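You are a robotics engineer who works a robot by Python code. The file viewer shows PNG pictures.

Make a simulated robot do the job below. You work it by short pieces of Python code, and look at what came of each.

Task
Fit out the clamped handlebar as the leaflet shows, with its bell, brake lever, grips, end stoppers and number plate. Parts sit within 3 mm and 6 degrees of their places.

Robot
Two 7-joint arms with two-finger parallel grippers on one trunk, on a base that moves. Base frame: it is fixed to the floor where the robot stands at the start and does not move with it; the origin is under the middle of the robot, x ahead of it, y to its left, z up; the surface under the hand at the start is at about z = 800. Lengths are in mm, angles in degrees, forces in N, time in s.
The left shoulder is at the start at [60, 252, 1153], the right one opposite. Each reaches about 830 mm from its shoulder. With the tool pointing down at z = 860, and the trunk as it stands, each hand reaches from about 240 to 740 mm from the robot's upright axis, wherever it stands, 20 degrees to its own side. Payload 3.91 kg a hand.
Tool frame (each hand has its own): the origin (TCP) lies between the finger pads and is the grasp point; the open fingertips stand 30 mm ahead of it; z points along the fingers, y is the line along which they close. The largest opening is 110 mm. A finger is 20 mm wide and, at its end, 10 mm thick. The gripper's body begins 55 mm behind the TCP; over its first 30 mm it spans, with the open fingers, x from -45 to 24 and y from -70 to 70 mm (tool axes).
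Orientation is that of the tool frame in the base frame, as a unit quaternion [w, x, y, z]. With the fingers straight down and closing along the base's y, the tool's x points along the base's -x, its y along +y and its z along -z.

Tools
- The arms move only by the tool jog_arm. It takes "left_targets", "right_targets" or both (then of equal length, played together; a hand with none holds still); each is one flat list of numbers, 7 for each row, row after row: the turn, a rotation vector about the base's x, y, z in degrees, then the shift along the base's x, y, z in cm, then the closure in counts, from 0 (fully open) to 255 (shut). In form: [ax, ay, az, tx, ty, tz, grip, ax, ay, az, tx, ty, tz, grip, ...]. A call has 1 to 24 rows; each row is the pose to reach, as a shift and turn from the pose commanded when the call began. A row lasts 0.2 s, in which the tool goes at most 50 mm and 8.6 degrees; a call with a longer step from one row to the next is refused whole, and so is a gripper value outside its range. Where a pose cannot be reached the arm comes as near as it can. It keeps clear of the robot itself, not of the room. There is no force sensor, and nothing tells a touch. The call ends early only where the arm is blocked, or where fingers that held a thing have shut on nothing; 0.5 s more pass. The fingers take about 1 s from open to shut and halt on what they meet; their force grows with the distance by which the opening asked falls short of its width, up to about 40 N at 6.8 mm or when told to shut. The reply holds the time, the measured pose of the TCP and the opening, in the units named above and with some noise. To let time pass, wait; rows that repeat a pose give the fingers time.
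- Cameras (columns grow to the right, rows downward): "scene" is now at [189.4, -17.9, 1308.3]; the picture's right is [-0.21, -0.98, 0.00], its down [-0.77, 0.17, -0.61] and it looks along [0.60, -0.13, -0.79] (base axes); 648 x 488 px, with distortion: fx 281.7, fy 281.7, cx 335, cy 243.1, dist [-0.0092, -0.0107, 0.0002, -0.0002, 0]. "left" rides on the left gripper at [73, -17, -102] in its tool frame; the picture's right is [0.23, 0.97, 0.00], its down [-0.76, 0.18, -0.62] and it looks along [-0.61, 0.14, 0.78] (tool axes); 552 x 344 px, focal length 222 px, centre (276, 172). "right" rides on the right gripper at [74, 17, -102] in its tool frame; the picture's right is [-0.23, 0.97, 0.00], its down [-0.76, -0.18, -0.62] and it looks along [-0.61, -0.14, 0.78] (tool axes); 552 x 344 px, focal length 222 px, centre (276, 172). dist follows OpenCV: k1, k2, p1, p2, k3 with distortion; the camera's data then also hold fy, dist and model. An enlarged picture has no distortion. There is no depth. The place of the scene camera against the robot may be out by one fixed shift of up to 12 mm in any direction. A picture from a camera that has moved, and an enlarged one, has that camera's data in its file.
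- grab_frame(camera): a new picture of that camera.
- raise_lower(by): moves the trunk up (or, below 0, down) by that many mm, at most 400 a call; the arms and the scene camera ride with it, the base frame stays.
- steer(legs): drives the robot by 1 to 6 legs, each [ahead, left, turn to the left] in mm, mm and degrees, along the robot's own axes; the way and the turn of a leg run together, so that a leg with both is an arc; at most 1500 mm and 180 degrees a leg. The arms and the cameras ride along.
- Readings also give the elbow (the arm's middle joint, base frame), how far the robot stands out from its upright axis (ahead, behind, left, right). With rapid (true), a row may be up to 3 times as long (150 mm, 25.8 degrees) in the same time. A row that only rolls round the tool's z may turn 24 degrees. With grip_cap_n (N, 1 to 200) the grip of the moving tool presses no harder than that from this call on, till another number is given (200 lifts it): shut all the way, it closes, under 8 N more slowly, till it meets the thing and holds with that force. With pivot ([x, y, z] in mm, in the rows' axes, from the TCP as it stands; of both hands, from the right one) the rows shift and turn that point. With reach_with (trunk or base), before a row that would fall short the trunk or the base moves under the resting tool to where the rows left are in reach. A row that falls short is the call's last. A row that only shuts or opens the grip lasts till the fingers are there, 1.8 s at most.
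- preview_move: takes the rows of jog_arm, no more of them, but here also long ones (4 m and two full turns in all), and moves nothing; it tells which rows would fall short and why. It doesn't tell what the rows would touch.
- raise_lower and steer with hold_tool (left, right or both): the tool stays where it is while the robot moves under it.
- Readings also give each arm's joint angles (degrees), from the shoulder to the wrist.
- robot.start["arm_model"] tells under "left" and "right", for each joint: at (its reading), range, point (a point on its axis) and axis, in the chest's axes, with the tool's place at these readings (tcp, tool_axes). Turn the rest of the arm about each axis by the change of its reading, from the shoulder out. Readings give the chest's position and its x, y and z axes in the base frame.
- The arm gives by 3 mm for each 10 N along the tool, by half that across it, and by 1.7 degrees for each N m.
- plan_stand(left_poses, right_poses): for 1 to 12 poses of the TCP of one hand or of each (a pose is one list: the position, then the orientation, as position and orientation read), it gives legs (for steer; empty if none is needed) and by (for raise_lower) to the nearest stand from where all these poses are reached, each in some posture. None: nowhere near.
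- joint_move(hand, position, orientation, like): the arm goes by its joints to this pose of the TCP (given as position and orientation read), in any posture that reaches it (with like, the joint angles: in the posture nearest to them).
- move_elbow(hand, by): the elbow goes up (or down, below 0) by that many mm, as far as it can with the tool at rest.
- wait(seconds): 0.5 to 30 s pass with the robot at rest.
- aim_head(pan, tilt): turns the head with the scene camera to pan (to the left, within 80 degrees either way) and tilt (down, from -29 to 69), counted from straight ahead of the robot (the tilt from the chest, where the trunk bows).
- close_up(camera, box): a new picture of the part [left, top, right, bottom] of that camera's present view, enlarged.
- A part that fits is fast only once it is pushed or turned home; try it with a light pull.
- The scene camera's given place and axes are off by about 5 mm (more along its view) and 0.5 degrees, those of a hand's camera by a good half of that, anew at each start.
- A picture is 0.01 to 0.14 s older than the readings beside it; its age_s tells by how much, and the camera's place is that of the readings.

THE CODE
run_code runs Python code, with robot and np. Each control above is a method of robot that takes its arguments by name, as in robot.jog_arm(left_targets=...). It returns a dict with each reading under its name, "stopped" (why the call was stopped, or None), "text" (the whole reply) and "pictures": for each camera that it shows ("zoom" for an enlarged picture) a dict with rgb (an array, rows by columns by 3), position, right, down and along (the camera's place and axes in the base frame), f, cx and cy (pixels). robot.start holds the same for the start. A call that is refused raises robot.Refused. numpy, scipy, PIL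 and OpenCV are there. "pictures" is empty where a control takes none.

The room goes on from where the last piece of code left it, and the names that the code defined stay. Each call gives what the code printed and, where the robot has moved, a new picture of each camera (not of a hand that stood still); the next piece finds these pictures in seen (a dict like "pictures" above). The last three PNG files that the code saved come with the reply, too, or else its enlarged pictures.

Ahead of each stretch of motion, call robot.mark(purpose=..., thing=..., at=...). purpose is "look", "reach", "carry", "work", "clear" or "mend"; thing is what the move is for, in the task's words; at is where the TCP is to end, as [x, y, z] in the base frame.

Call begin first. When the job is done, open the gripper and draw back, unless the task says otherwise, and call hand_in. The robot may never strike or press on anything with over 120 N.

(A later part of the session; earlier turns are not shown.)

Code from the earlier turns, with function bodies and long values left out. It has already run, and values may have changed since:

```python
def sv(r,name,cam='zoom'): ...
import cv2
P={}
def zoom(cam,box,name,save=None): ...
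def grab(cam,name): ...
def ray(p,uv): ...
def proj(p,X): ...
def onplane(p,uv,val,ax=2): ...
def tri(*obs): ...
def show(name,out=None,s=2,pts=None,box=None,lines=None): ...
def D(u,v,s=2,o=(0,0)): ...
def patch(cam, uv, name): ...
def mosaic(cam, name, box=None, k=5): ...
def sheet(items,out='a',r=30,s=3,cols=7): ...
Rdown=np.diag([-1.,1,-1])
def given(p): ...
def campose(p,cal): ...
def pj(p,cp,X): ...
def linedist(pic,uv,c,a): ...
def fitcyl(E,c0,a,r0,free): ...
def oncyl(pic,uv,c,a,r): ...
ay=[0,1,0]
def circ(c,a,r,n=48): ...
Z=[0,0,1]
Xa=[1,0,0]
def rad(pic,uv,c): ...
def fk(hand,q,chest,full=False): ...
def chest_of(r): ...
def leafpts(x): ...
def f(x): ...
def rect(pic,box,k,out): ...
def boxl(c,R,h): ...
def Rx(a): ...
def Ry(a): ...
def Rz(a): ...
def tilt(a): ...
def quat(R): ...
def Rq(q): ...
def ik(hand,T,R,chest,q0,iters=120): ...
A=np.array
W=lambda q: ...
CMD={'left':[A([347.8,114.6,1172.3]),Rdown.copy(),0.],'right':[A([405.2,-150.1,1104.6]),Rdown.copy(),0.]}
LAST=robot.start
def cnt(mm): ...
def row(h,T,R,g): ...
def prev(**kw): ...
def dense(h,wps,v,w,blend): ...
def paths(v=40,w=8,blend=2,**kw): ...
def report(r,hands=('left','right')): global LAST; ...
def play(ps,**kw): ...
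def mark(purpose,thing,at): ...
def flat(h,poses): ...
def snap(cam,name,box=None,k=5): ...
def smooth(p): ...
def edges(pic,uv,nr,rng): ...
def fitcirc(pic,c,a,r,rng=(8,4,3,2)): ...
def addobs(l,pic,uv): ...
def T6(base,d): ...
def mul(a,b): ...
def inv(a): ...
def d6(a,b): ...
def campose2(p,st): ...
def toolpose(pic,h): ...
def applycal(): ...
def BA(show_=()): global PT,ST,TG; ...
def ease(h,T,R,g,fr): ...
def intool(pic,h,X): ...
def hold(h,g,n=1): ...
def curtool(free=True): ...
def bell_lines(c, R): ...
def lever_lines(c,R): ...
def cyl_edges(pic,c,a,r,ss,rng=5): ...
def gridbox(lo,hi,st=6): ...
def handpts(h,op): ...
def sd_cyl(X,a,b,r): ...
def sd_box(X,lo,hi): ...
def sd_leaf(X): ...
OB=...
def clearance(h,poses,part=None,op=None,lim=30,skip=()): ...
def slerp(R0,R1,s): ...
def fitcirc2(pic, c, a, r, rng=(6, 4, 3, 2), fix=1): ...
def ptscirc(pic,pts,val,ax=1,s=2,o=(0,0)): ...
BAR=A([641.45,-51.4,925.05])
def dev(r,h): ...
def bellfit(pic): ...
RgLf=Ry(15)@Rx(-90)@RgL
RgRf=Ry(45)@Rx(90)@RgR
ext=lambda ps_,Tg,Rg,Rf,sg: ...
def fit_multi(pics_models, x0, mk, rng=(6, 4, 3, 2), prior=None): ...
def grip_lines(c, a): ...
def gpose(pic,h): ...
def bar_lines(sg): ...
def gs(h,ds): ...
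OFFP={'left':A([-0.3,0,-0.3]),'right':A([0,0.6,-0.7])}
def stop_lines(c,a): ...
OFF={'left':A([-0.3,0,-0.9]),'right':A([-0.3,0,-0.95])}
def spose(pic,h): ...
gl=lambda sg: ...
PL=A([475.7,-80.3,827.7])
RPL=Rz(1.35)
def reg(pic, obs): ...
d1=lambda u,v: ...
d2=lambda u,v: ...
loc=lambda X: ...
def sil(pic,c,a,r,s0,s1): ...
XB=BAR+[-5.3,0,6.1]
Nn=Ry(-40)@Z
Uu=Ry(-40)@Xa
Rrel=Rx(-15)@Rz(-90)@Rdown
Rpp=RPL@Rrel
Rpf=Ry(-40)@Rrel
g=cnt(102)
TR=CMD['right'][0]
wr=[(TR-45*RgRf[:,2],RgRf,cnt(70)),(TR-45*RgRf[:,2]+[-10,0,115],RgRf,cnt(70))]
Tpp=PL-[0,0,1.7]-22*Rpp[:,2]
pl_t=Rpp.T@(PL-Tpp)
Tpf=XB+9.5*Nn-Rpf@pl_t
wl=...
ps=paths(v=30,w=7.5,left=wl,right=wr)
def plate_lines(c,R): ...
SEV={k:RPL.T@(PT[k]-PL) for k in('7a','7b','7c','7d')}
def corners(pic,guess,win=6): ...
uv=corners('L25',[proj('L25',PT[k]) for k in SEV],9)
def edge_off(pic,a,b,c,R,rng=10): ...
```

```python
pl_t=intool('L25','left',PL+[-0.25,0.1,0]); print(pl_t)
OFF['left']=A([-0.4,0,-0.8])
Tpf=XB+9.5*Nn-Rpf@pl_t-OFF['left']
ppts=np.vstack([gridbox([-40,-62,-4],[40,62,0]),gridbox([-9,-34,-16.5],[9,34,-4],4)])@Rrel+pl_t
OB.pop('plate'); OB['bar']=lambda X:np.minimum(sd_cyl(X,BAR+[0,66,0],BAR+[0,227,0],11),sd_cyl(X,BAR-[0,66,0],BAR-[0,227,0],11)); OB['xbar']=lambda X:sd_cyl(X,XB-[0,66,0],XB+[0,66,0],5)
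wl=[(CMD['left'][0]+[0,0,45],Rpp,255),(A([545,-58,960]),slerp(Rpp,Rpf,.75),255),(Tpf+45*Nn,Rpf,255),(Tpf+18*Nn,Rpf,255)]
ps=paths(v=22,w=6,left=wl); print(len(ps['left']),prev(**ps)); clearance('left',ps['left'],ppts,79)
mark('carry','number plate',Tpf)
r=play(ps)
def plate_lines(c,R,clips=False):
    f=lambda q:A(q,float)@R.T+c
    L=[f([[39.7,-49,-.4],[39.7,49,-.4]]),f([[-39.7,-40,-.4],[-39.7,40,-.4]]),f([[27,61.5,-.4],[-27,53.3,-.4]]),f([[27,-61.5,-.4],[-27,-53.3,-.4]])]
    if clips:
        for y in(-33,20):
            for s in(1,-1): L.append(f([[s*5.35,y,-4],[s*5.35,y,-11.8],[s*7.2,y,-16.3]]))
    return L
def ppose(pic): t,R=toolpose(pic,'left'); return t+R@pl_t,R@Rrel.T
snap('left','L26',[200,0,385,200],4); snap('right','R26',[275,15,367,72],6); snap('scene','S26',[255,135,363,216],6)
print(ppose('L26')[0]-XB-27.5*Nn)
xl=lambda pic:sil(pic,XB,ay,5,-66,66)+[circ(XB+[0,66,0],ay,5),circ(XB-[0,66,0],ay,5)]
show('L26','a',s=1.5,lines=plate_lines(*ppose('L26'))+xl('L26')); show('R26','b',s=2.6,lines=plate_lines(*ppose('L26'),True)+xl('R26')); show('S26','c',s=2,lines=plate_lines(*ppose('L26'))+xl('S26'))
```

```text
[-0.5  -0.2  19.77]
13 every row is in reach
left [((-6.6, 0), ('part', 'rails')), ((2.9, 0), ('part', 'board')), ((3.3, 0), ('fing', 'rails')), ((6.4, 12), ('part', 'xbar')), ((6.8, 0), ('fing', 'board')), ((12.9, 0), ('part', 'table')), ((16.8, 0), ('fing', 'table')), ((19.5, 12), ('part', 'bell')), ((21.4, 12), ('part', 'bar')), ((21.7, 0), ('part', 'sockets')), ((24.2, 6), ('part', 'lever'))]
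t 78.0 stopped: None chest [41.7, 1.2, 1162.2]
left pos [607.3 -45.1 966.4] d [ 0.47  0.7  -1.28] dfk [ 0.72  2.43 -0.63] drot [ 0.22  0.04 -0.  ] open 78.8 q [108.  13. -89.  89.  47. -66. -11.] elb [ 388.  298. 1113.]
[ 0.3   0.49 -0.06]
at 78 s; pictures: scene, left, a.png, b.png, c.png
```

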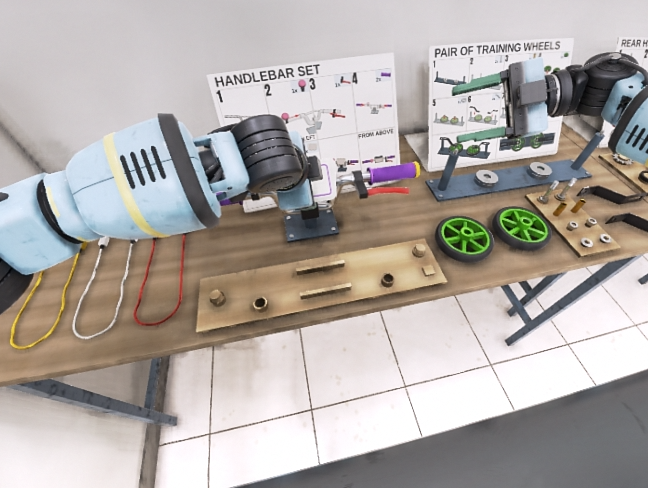

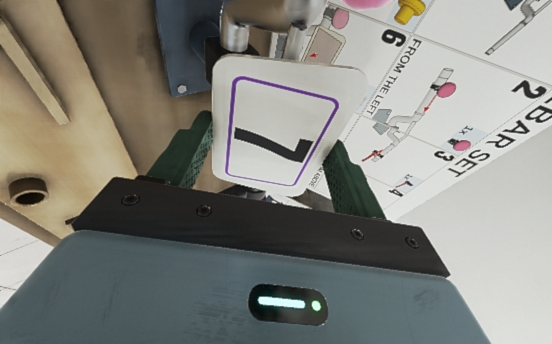

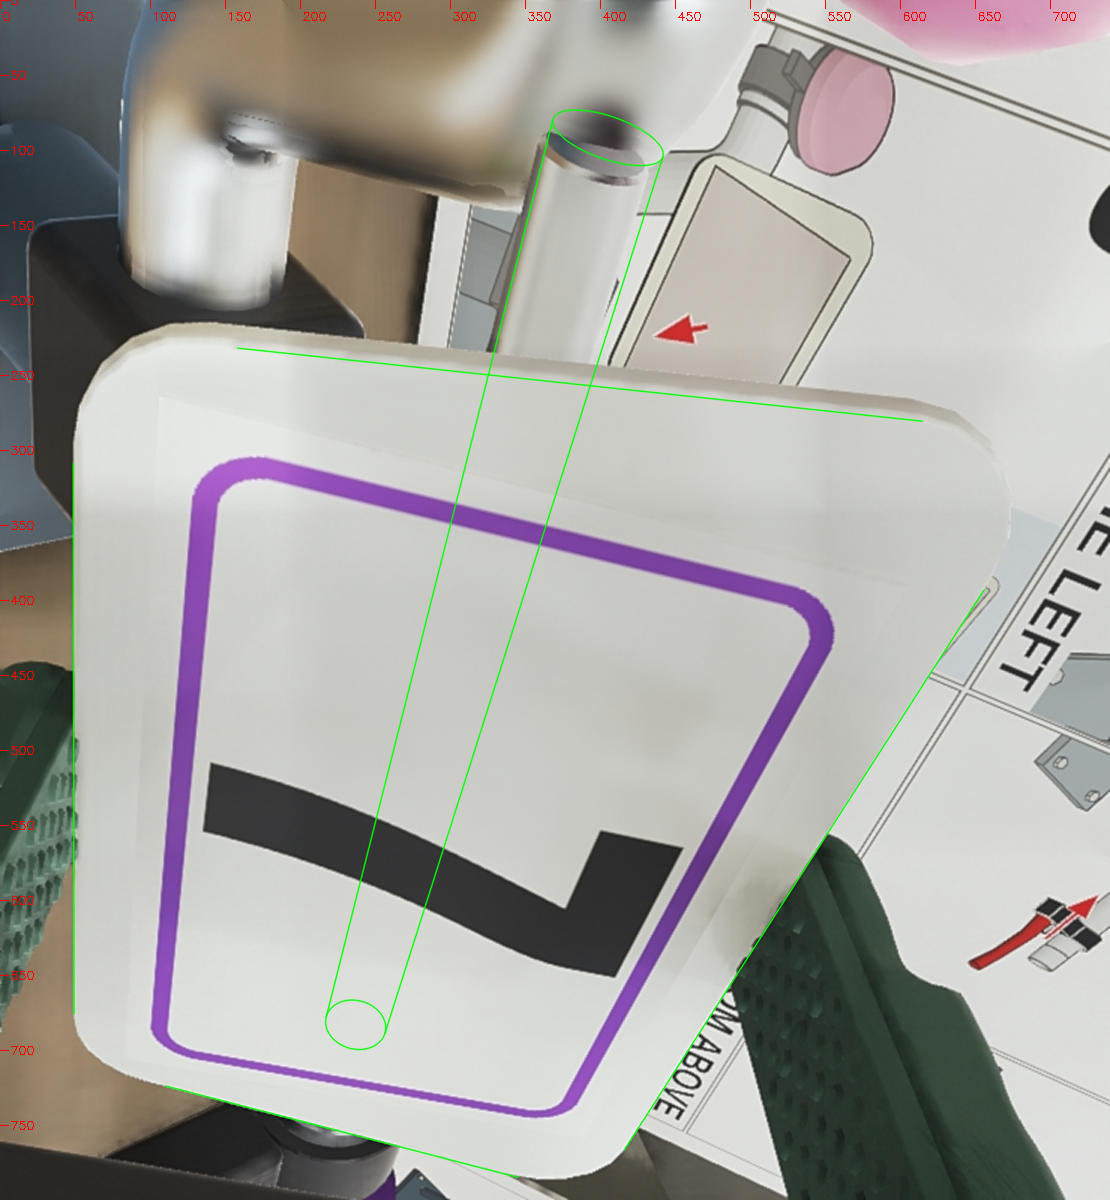

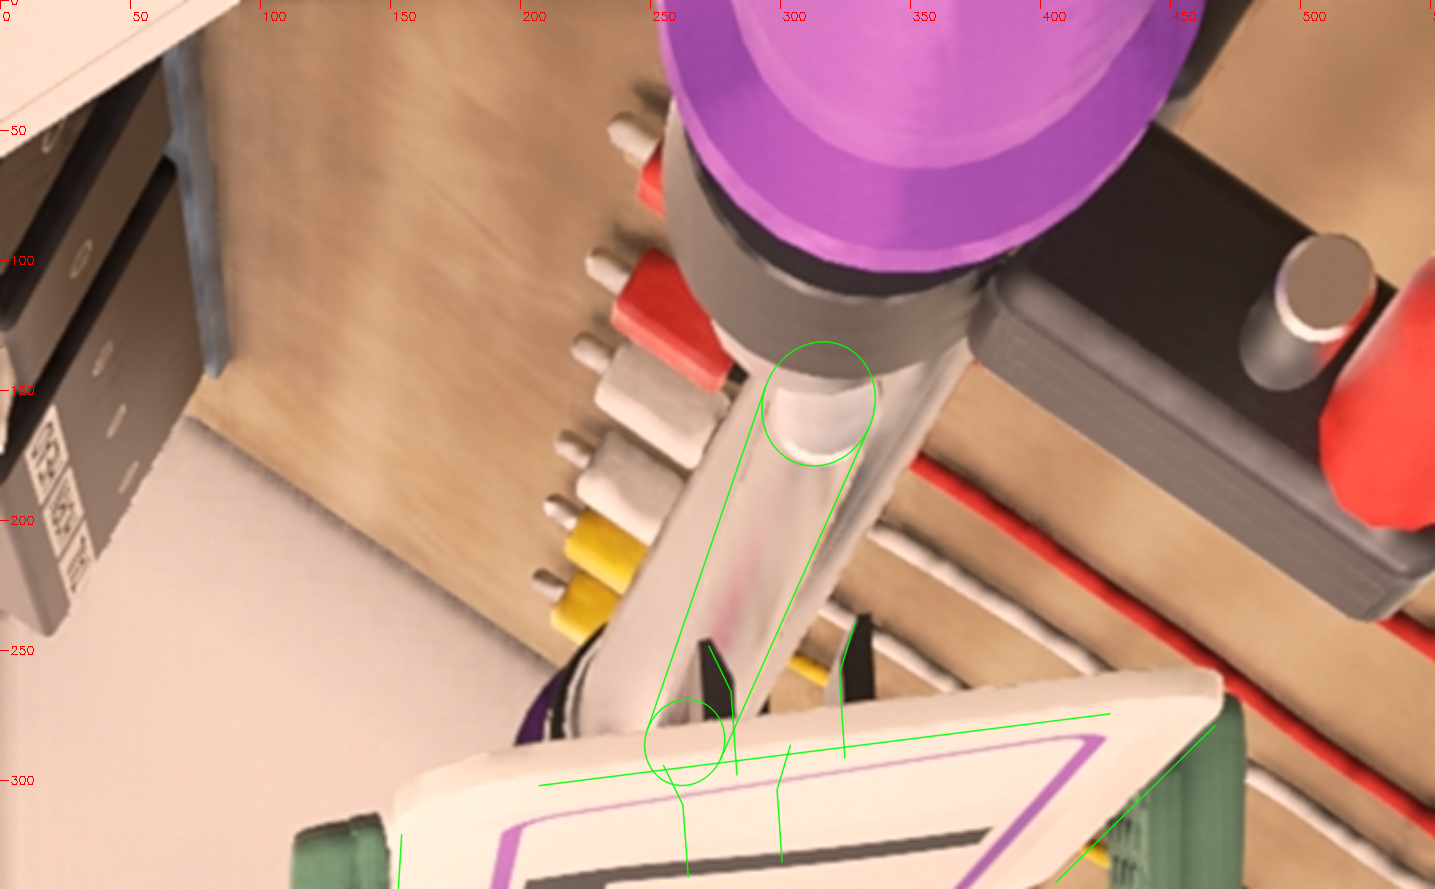

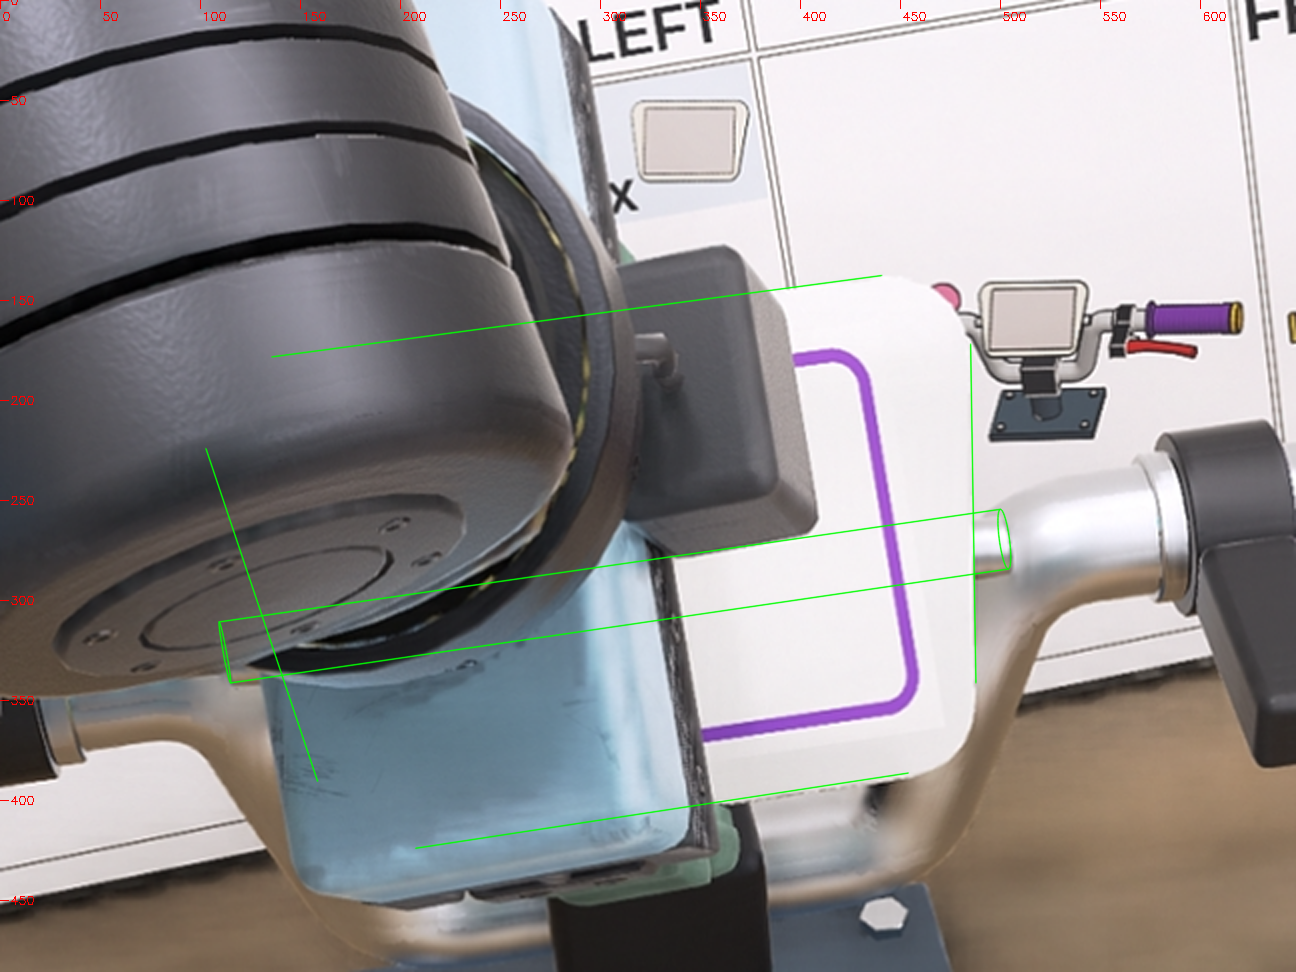

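```python
print(oncyl('S26',D(76,725),BAR,ay,12.6)[1]-BAR[1],oncyl('S26',D(1161,530),BAR,ay,12.6)[1]-BAR[1])
Tp1=Tpf-0.5*Uu+[0,-0.4,0]
pp=lambda ds:{'left':[(Tp1+d*Nn,Rpf,255) for d in ds]}
mark('work','number plate',Tp1)
r=play(pp((15,12,9.5,7,4.5,2,0,-2,-4,-5.5)))
print('give',dev(r,'left')@Nn)
snap('left','L27',[200,0,385,200],4); snap('right','R27',[275,15,367,72],6); snap('scene','S27',[255,135,363,216],6)
print(ppose('L27')[0]-XB-9.5*Nn)
ideal=(XB+9.5*Nn,Ry(-40))
show('L27','a',s=1.3,lines=plate_lines(*ppose('L27'))); show('R27','b',s=2.6,lines=plate_lines(*ideal)); show('S27','c',s=2,lines=plate_lines(*ideal))
```

```text
91.6218824144811 -92.2540629518895
t 80.3 stopped: None chest [40.1, -1.0, 1162.4]
left pos [617.3 -45.6 952.9] d [-4.26  0.6   3.55] dfk [-4.06 -1.43  2.65] drot [ 0.03 -0.31 -0.02] open 78.8 q [107.  12. -90.  86.  46. -63. -12.] elb [ 388.  290. 1108.]
give 5.048994057094042
[-0.54 -0.8  -0.59]
at 80 s; pictures: scene, left, a.png, b.png, c.png
```

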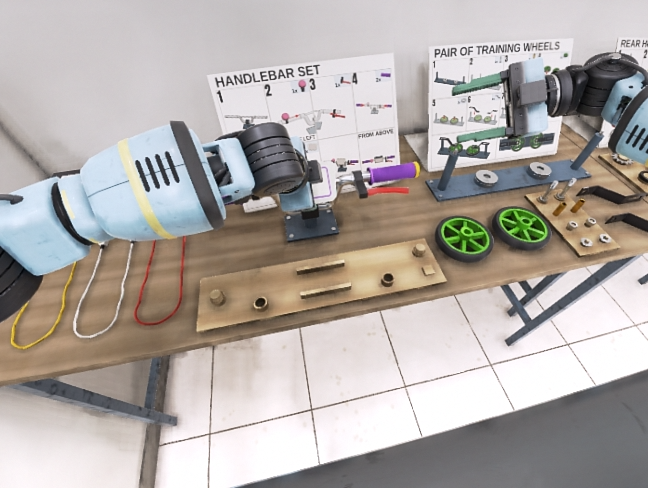

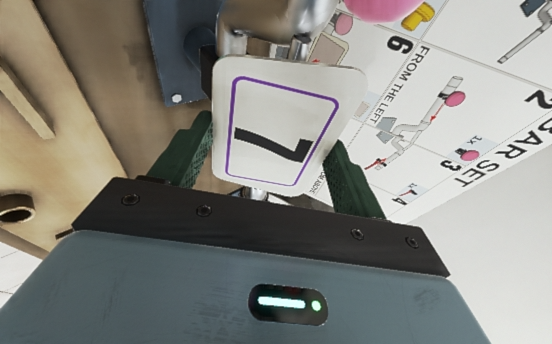

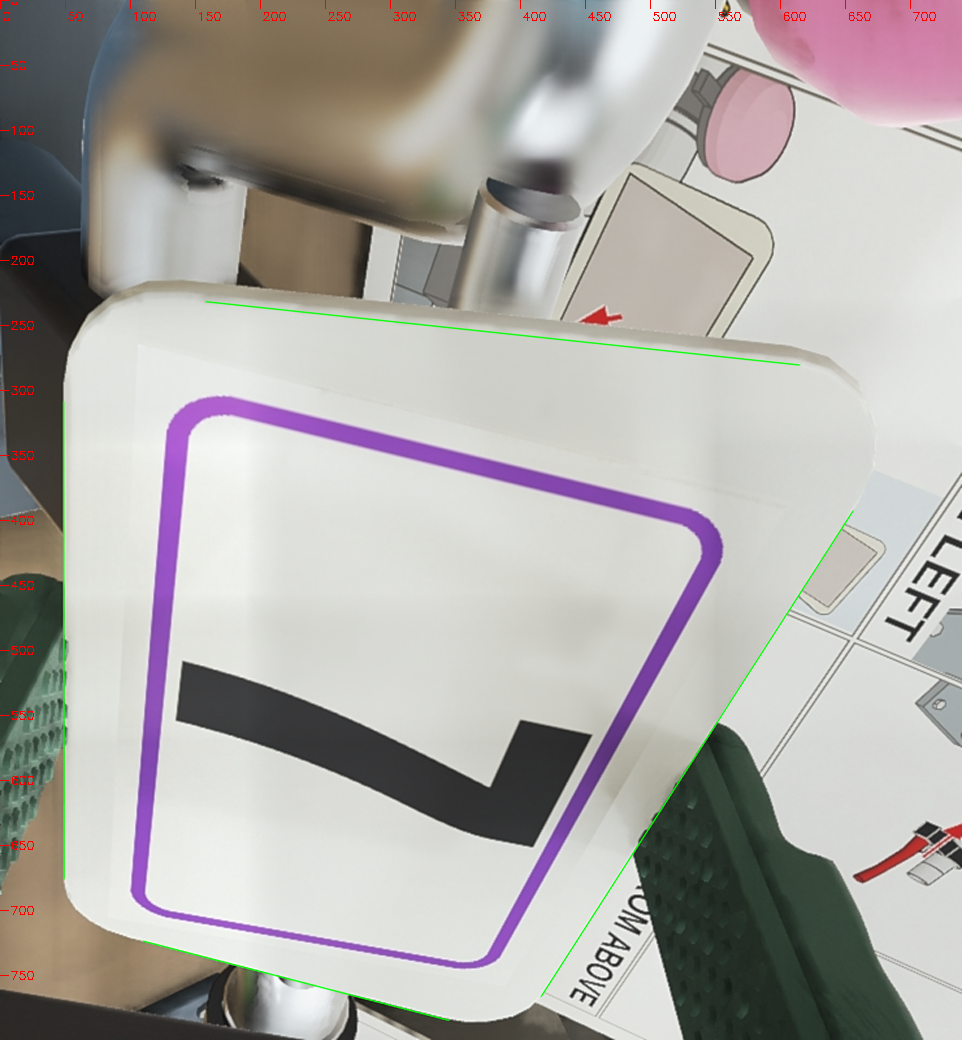

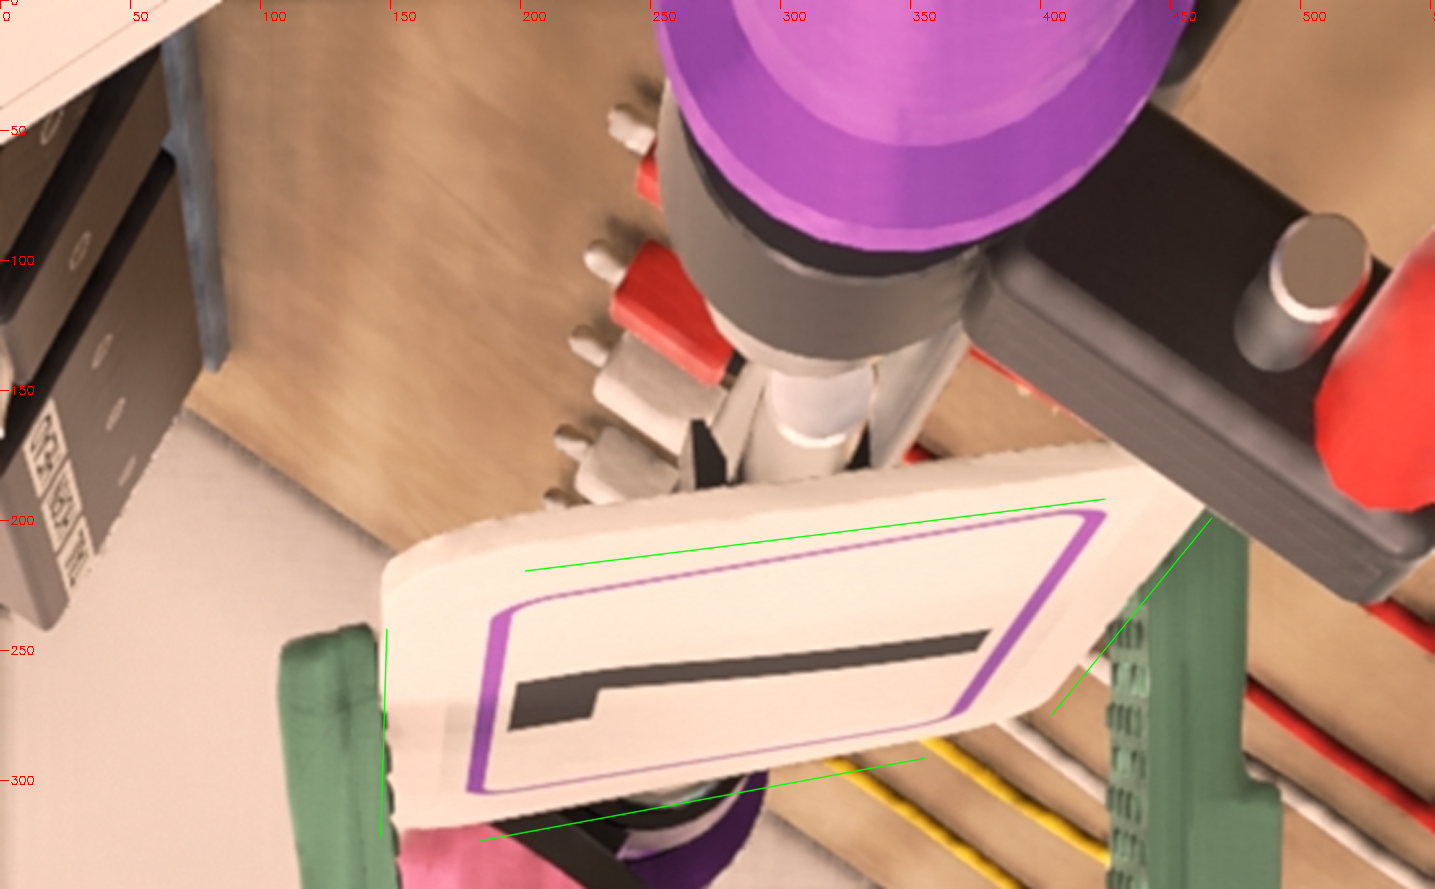

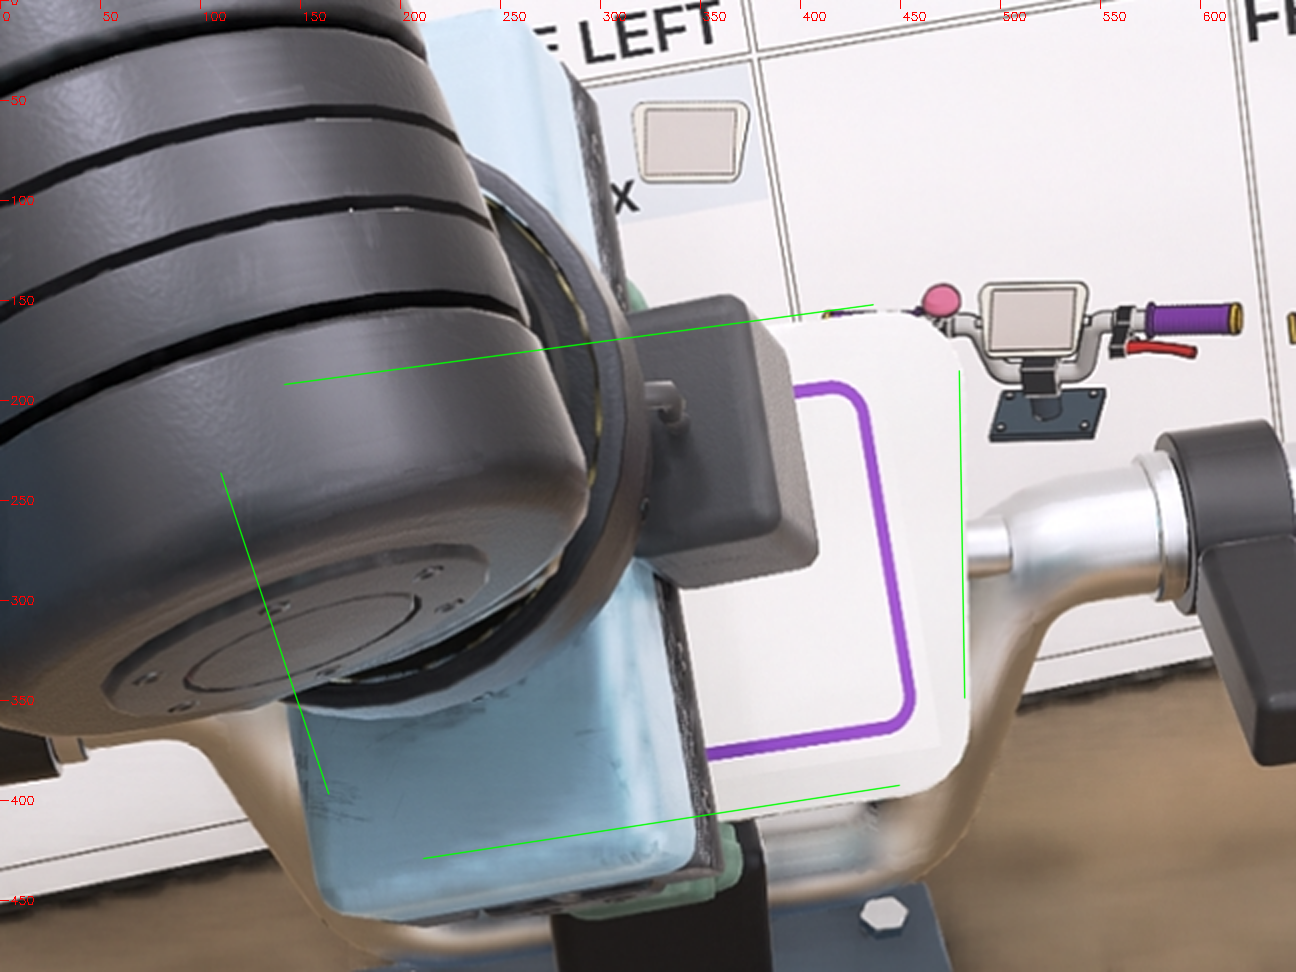

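```python
p1=A(LAST['left_position'])
r=play(pp((-2,1,3)))
mv=(A(r['left_position'])-p1)@Nn; print('moved',mv)
if abs(mv)<1:
    Tn=Tp1-0.3*Nn; back=-Rpf[:,2]; g=cnt(104)
    Tend=Tn+70*back+[-40,170,40]
    mark('clear','number plate',Tend)
    r=play({'left':[(Tn,Rpf,255),(Tn,Rpf,g)]})
    ps=paths(v=30,left=[(Tn+70*back,Rpf,g),(Tend,Rpf,g)]); print(prev(**ps)); clearance('left',ps['left'])
    r=play(ps)
snap('scene','S28',[170,135,440,250],6); snap('right','R28',[275,0,425,93],6)
L_=plate_lines(*ideal)+grip_lines(BAR+[0,229,0],[0,-1,0])[3:4]+grip_lines(BAR-[0,229,0],[0,1,0])[3:4]+[circ(BAR+[-59.2,-196.4,0],ay,5.7)]
show('S28','a',s=0.95); show('S28','b',s=1.6,box=(380,130,1300,500),lines=L_); show('R28','c',s=1.5,lines=L_)
```

```text
t 81.2 stopped: None chest [42.0, -0.6, 1161.0]
left pos [617.3 -45.6 952.9] d [ 1.21  0.6  -2.96] dfk [ 0.67 -0.91 -4.73] drot [ 0.03 -0.31 -0.02] open 78.8 q [108.  12. -90.  86.  46. -64. -11.] elb [ 392.  291. 1110.]
moved 0.0
t 81.9 stopped: None chest [41.7, 0.3, 1161.3]
left pos [617.4 -47.  952.1] d [-0.81 -0.8  -1.24] dfk [-0.36 -0.29 -0.79] drot [ 0.03 -0.31 -0.02] open 103.6 q [108.  12. -90.  86.  46. -64. -12.] elb [ 389.  287. 1109.]
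every row is in reach
left [((23.1, 0), ('fing', 'clamp'))]
t 84.6 stopped: None chest [41.0, -0.3, 1162.4]
left pos [ 534.1  141.9 1044.1] d [-0.65 -0.02 -1.03] dfk [-1.41 -1.53 -1.34] drot [ 0.14  0.12 -0.04] open 103.6 q [115.  47. -84. 122.  59. -70. -16.] elb [ 307.  477. 1156.]
at 85 s; pictures: scene, left, a.png, b.png, c.png
```

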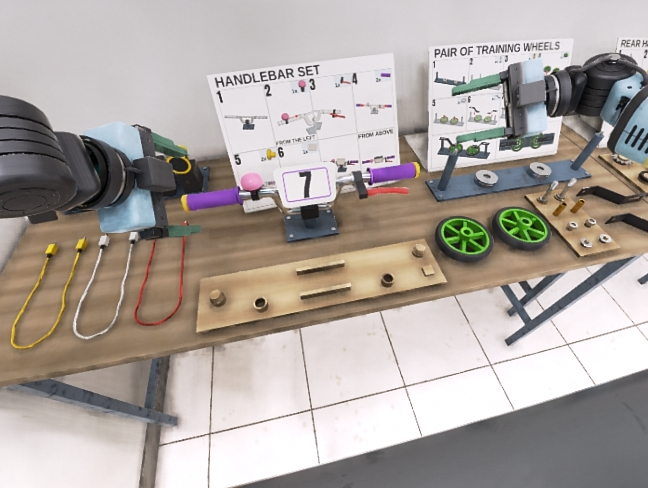

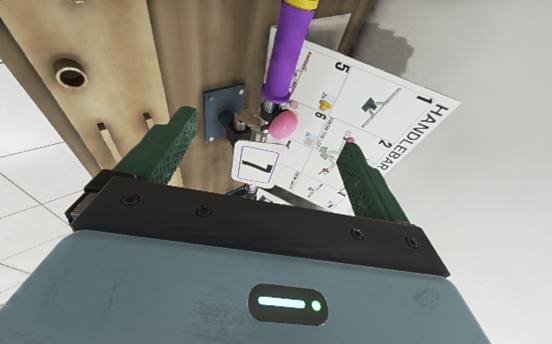

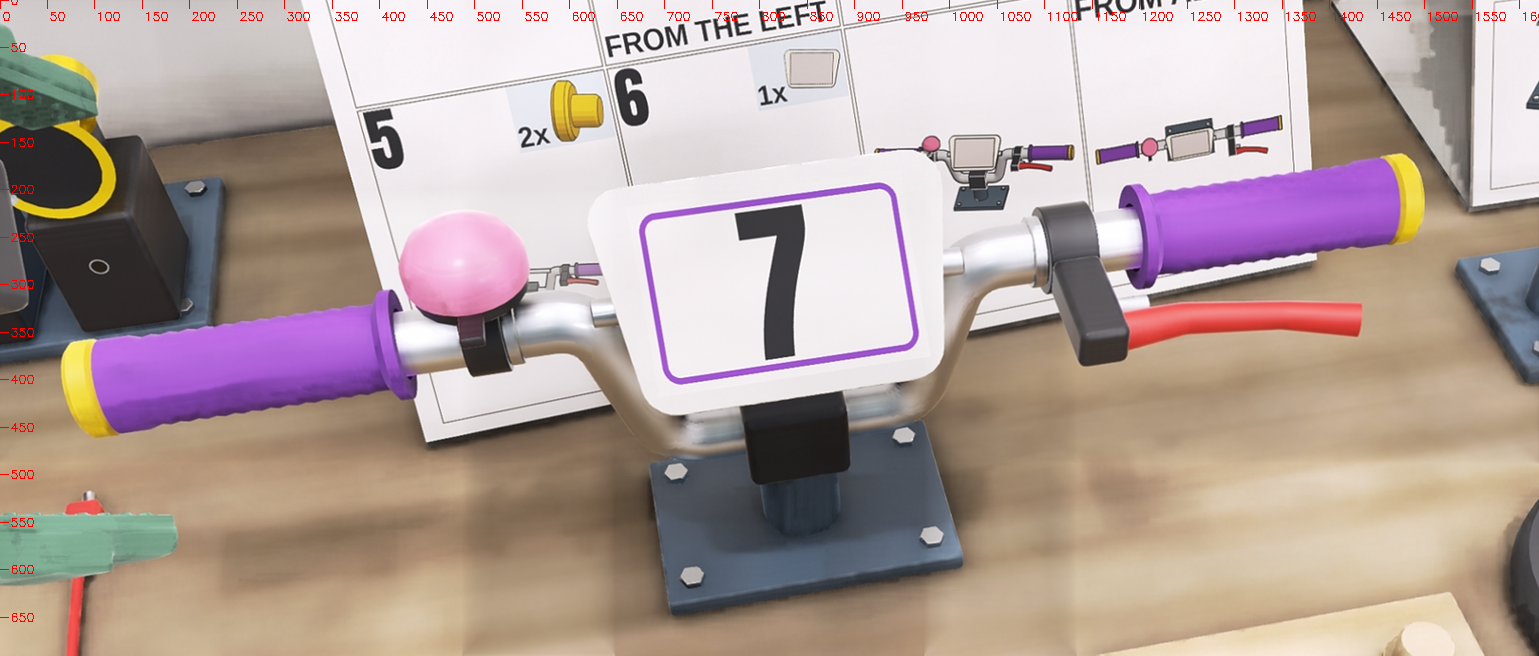

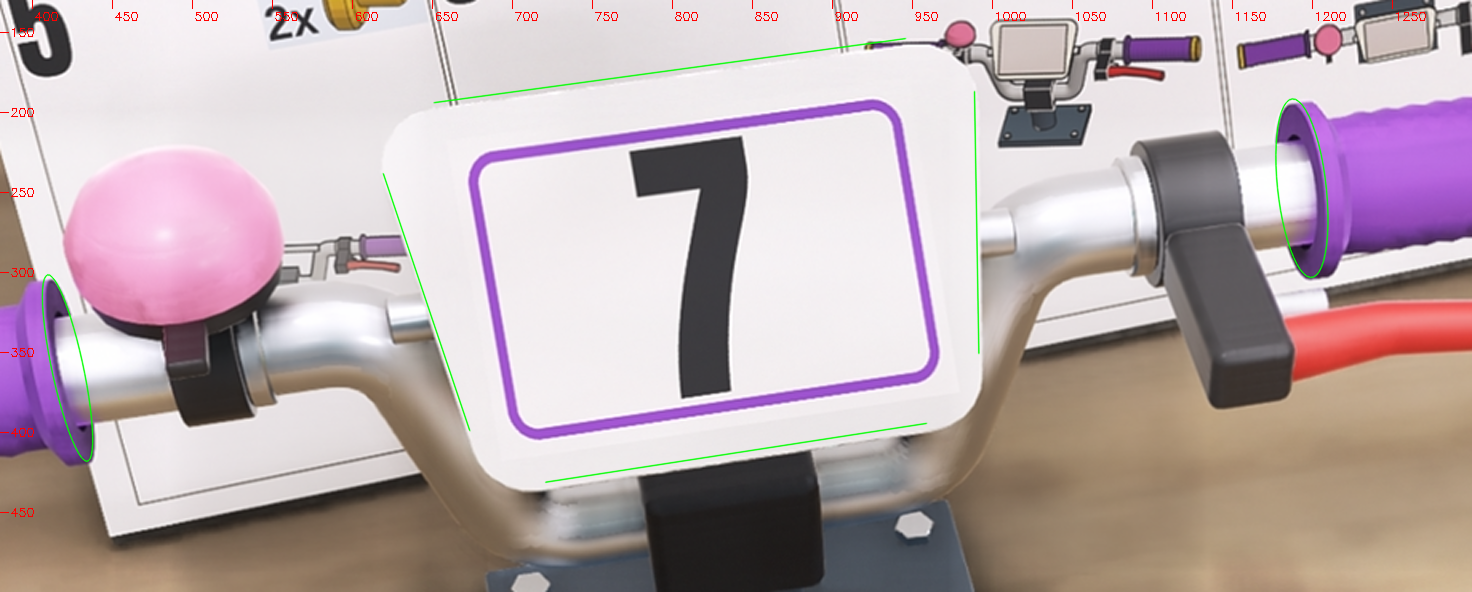

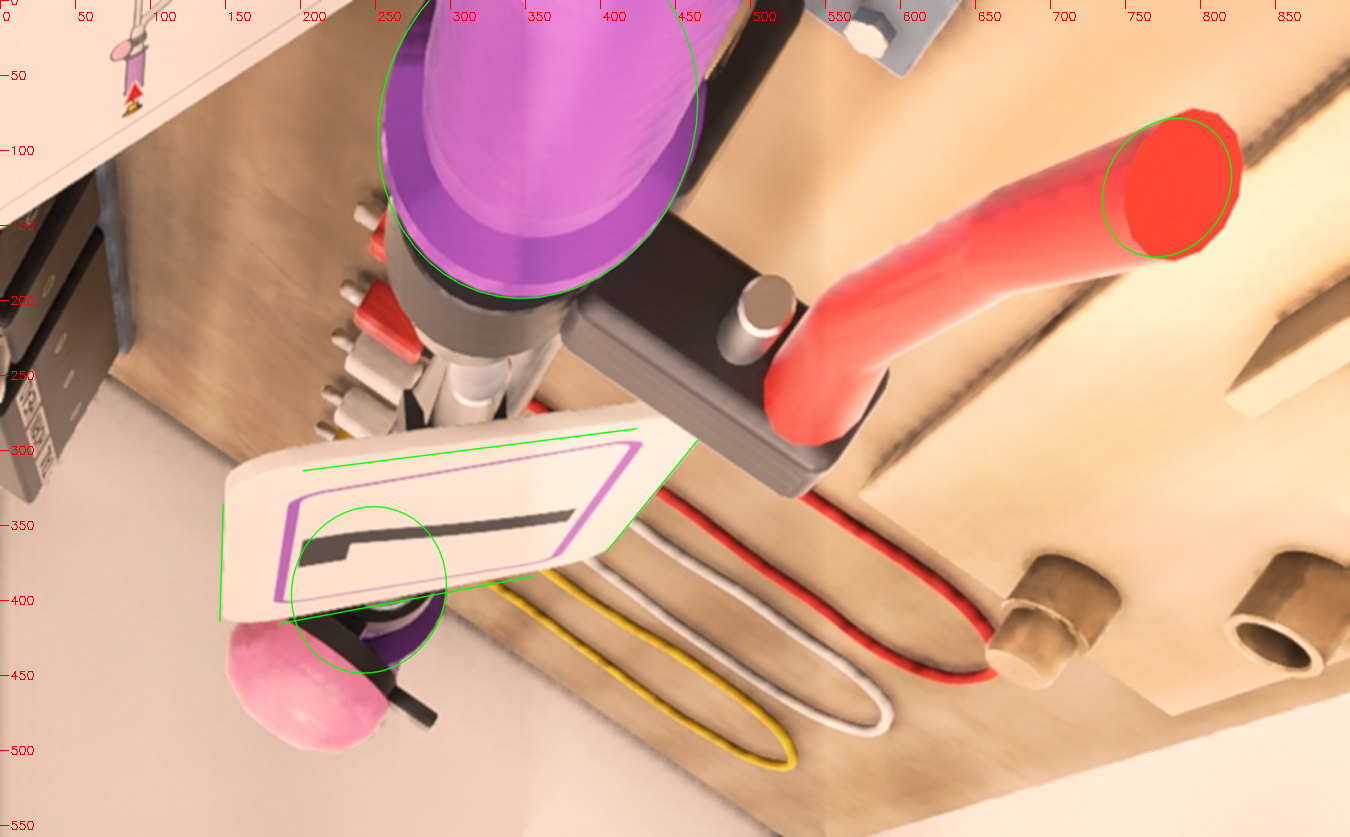

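Request:
hand_in()

```text
Handed in.
```

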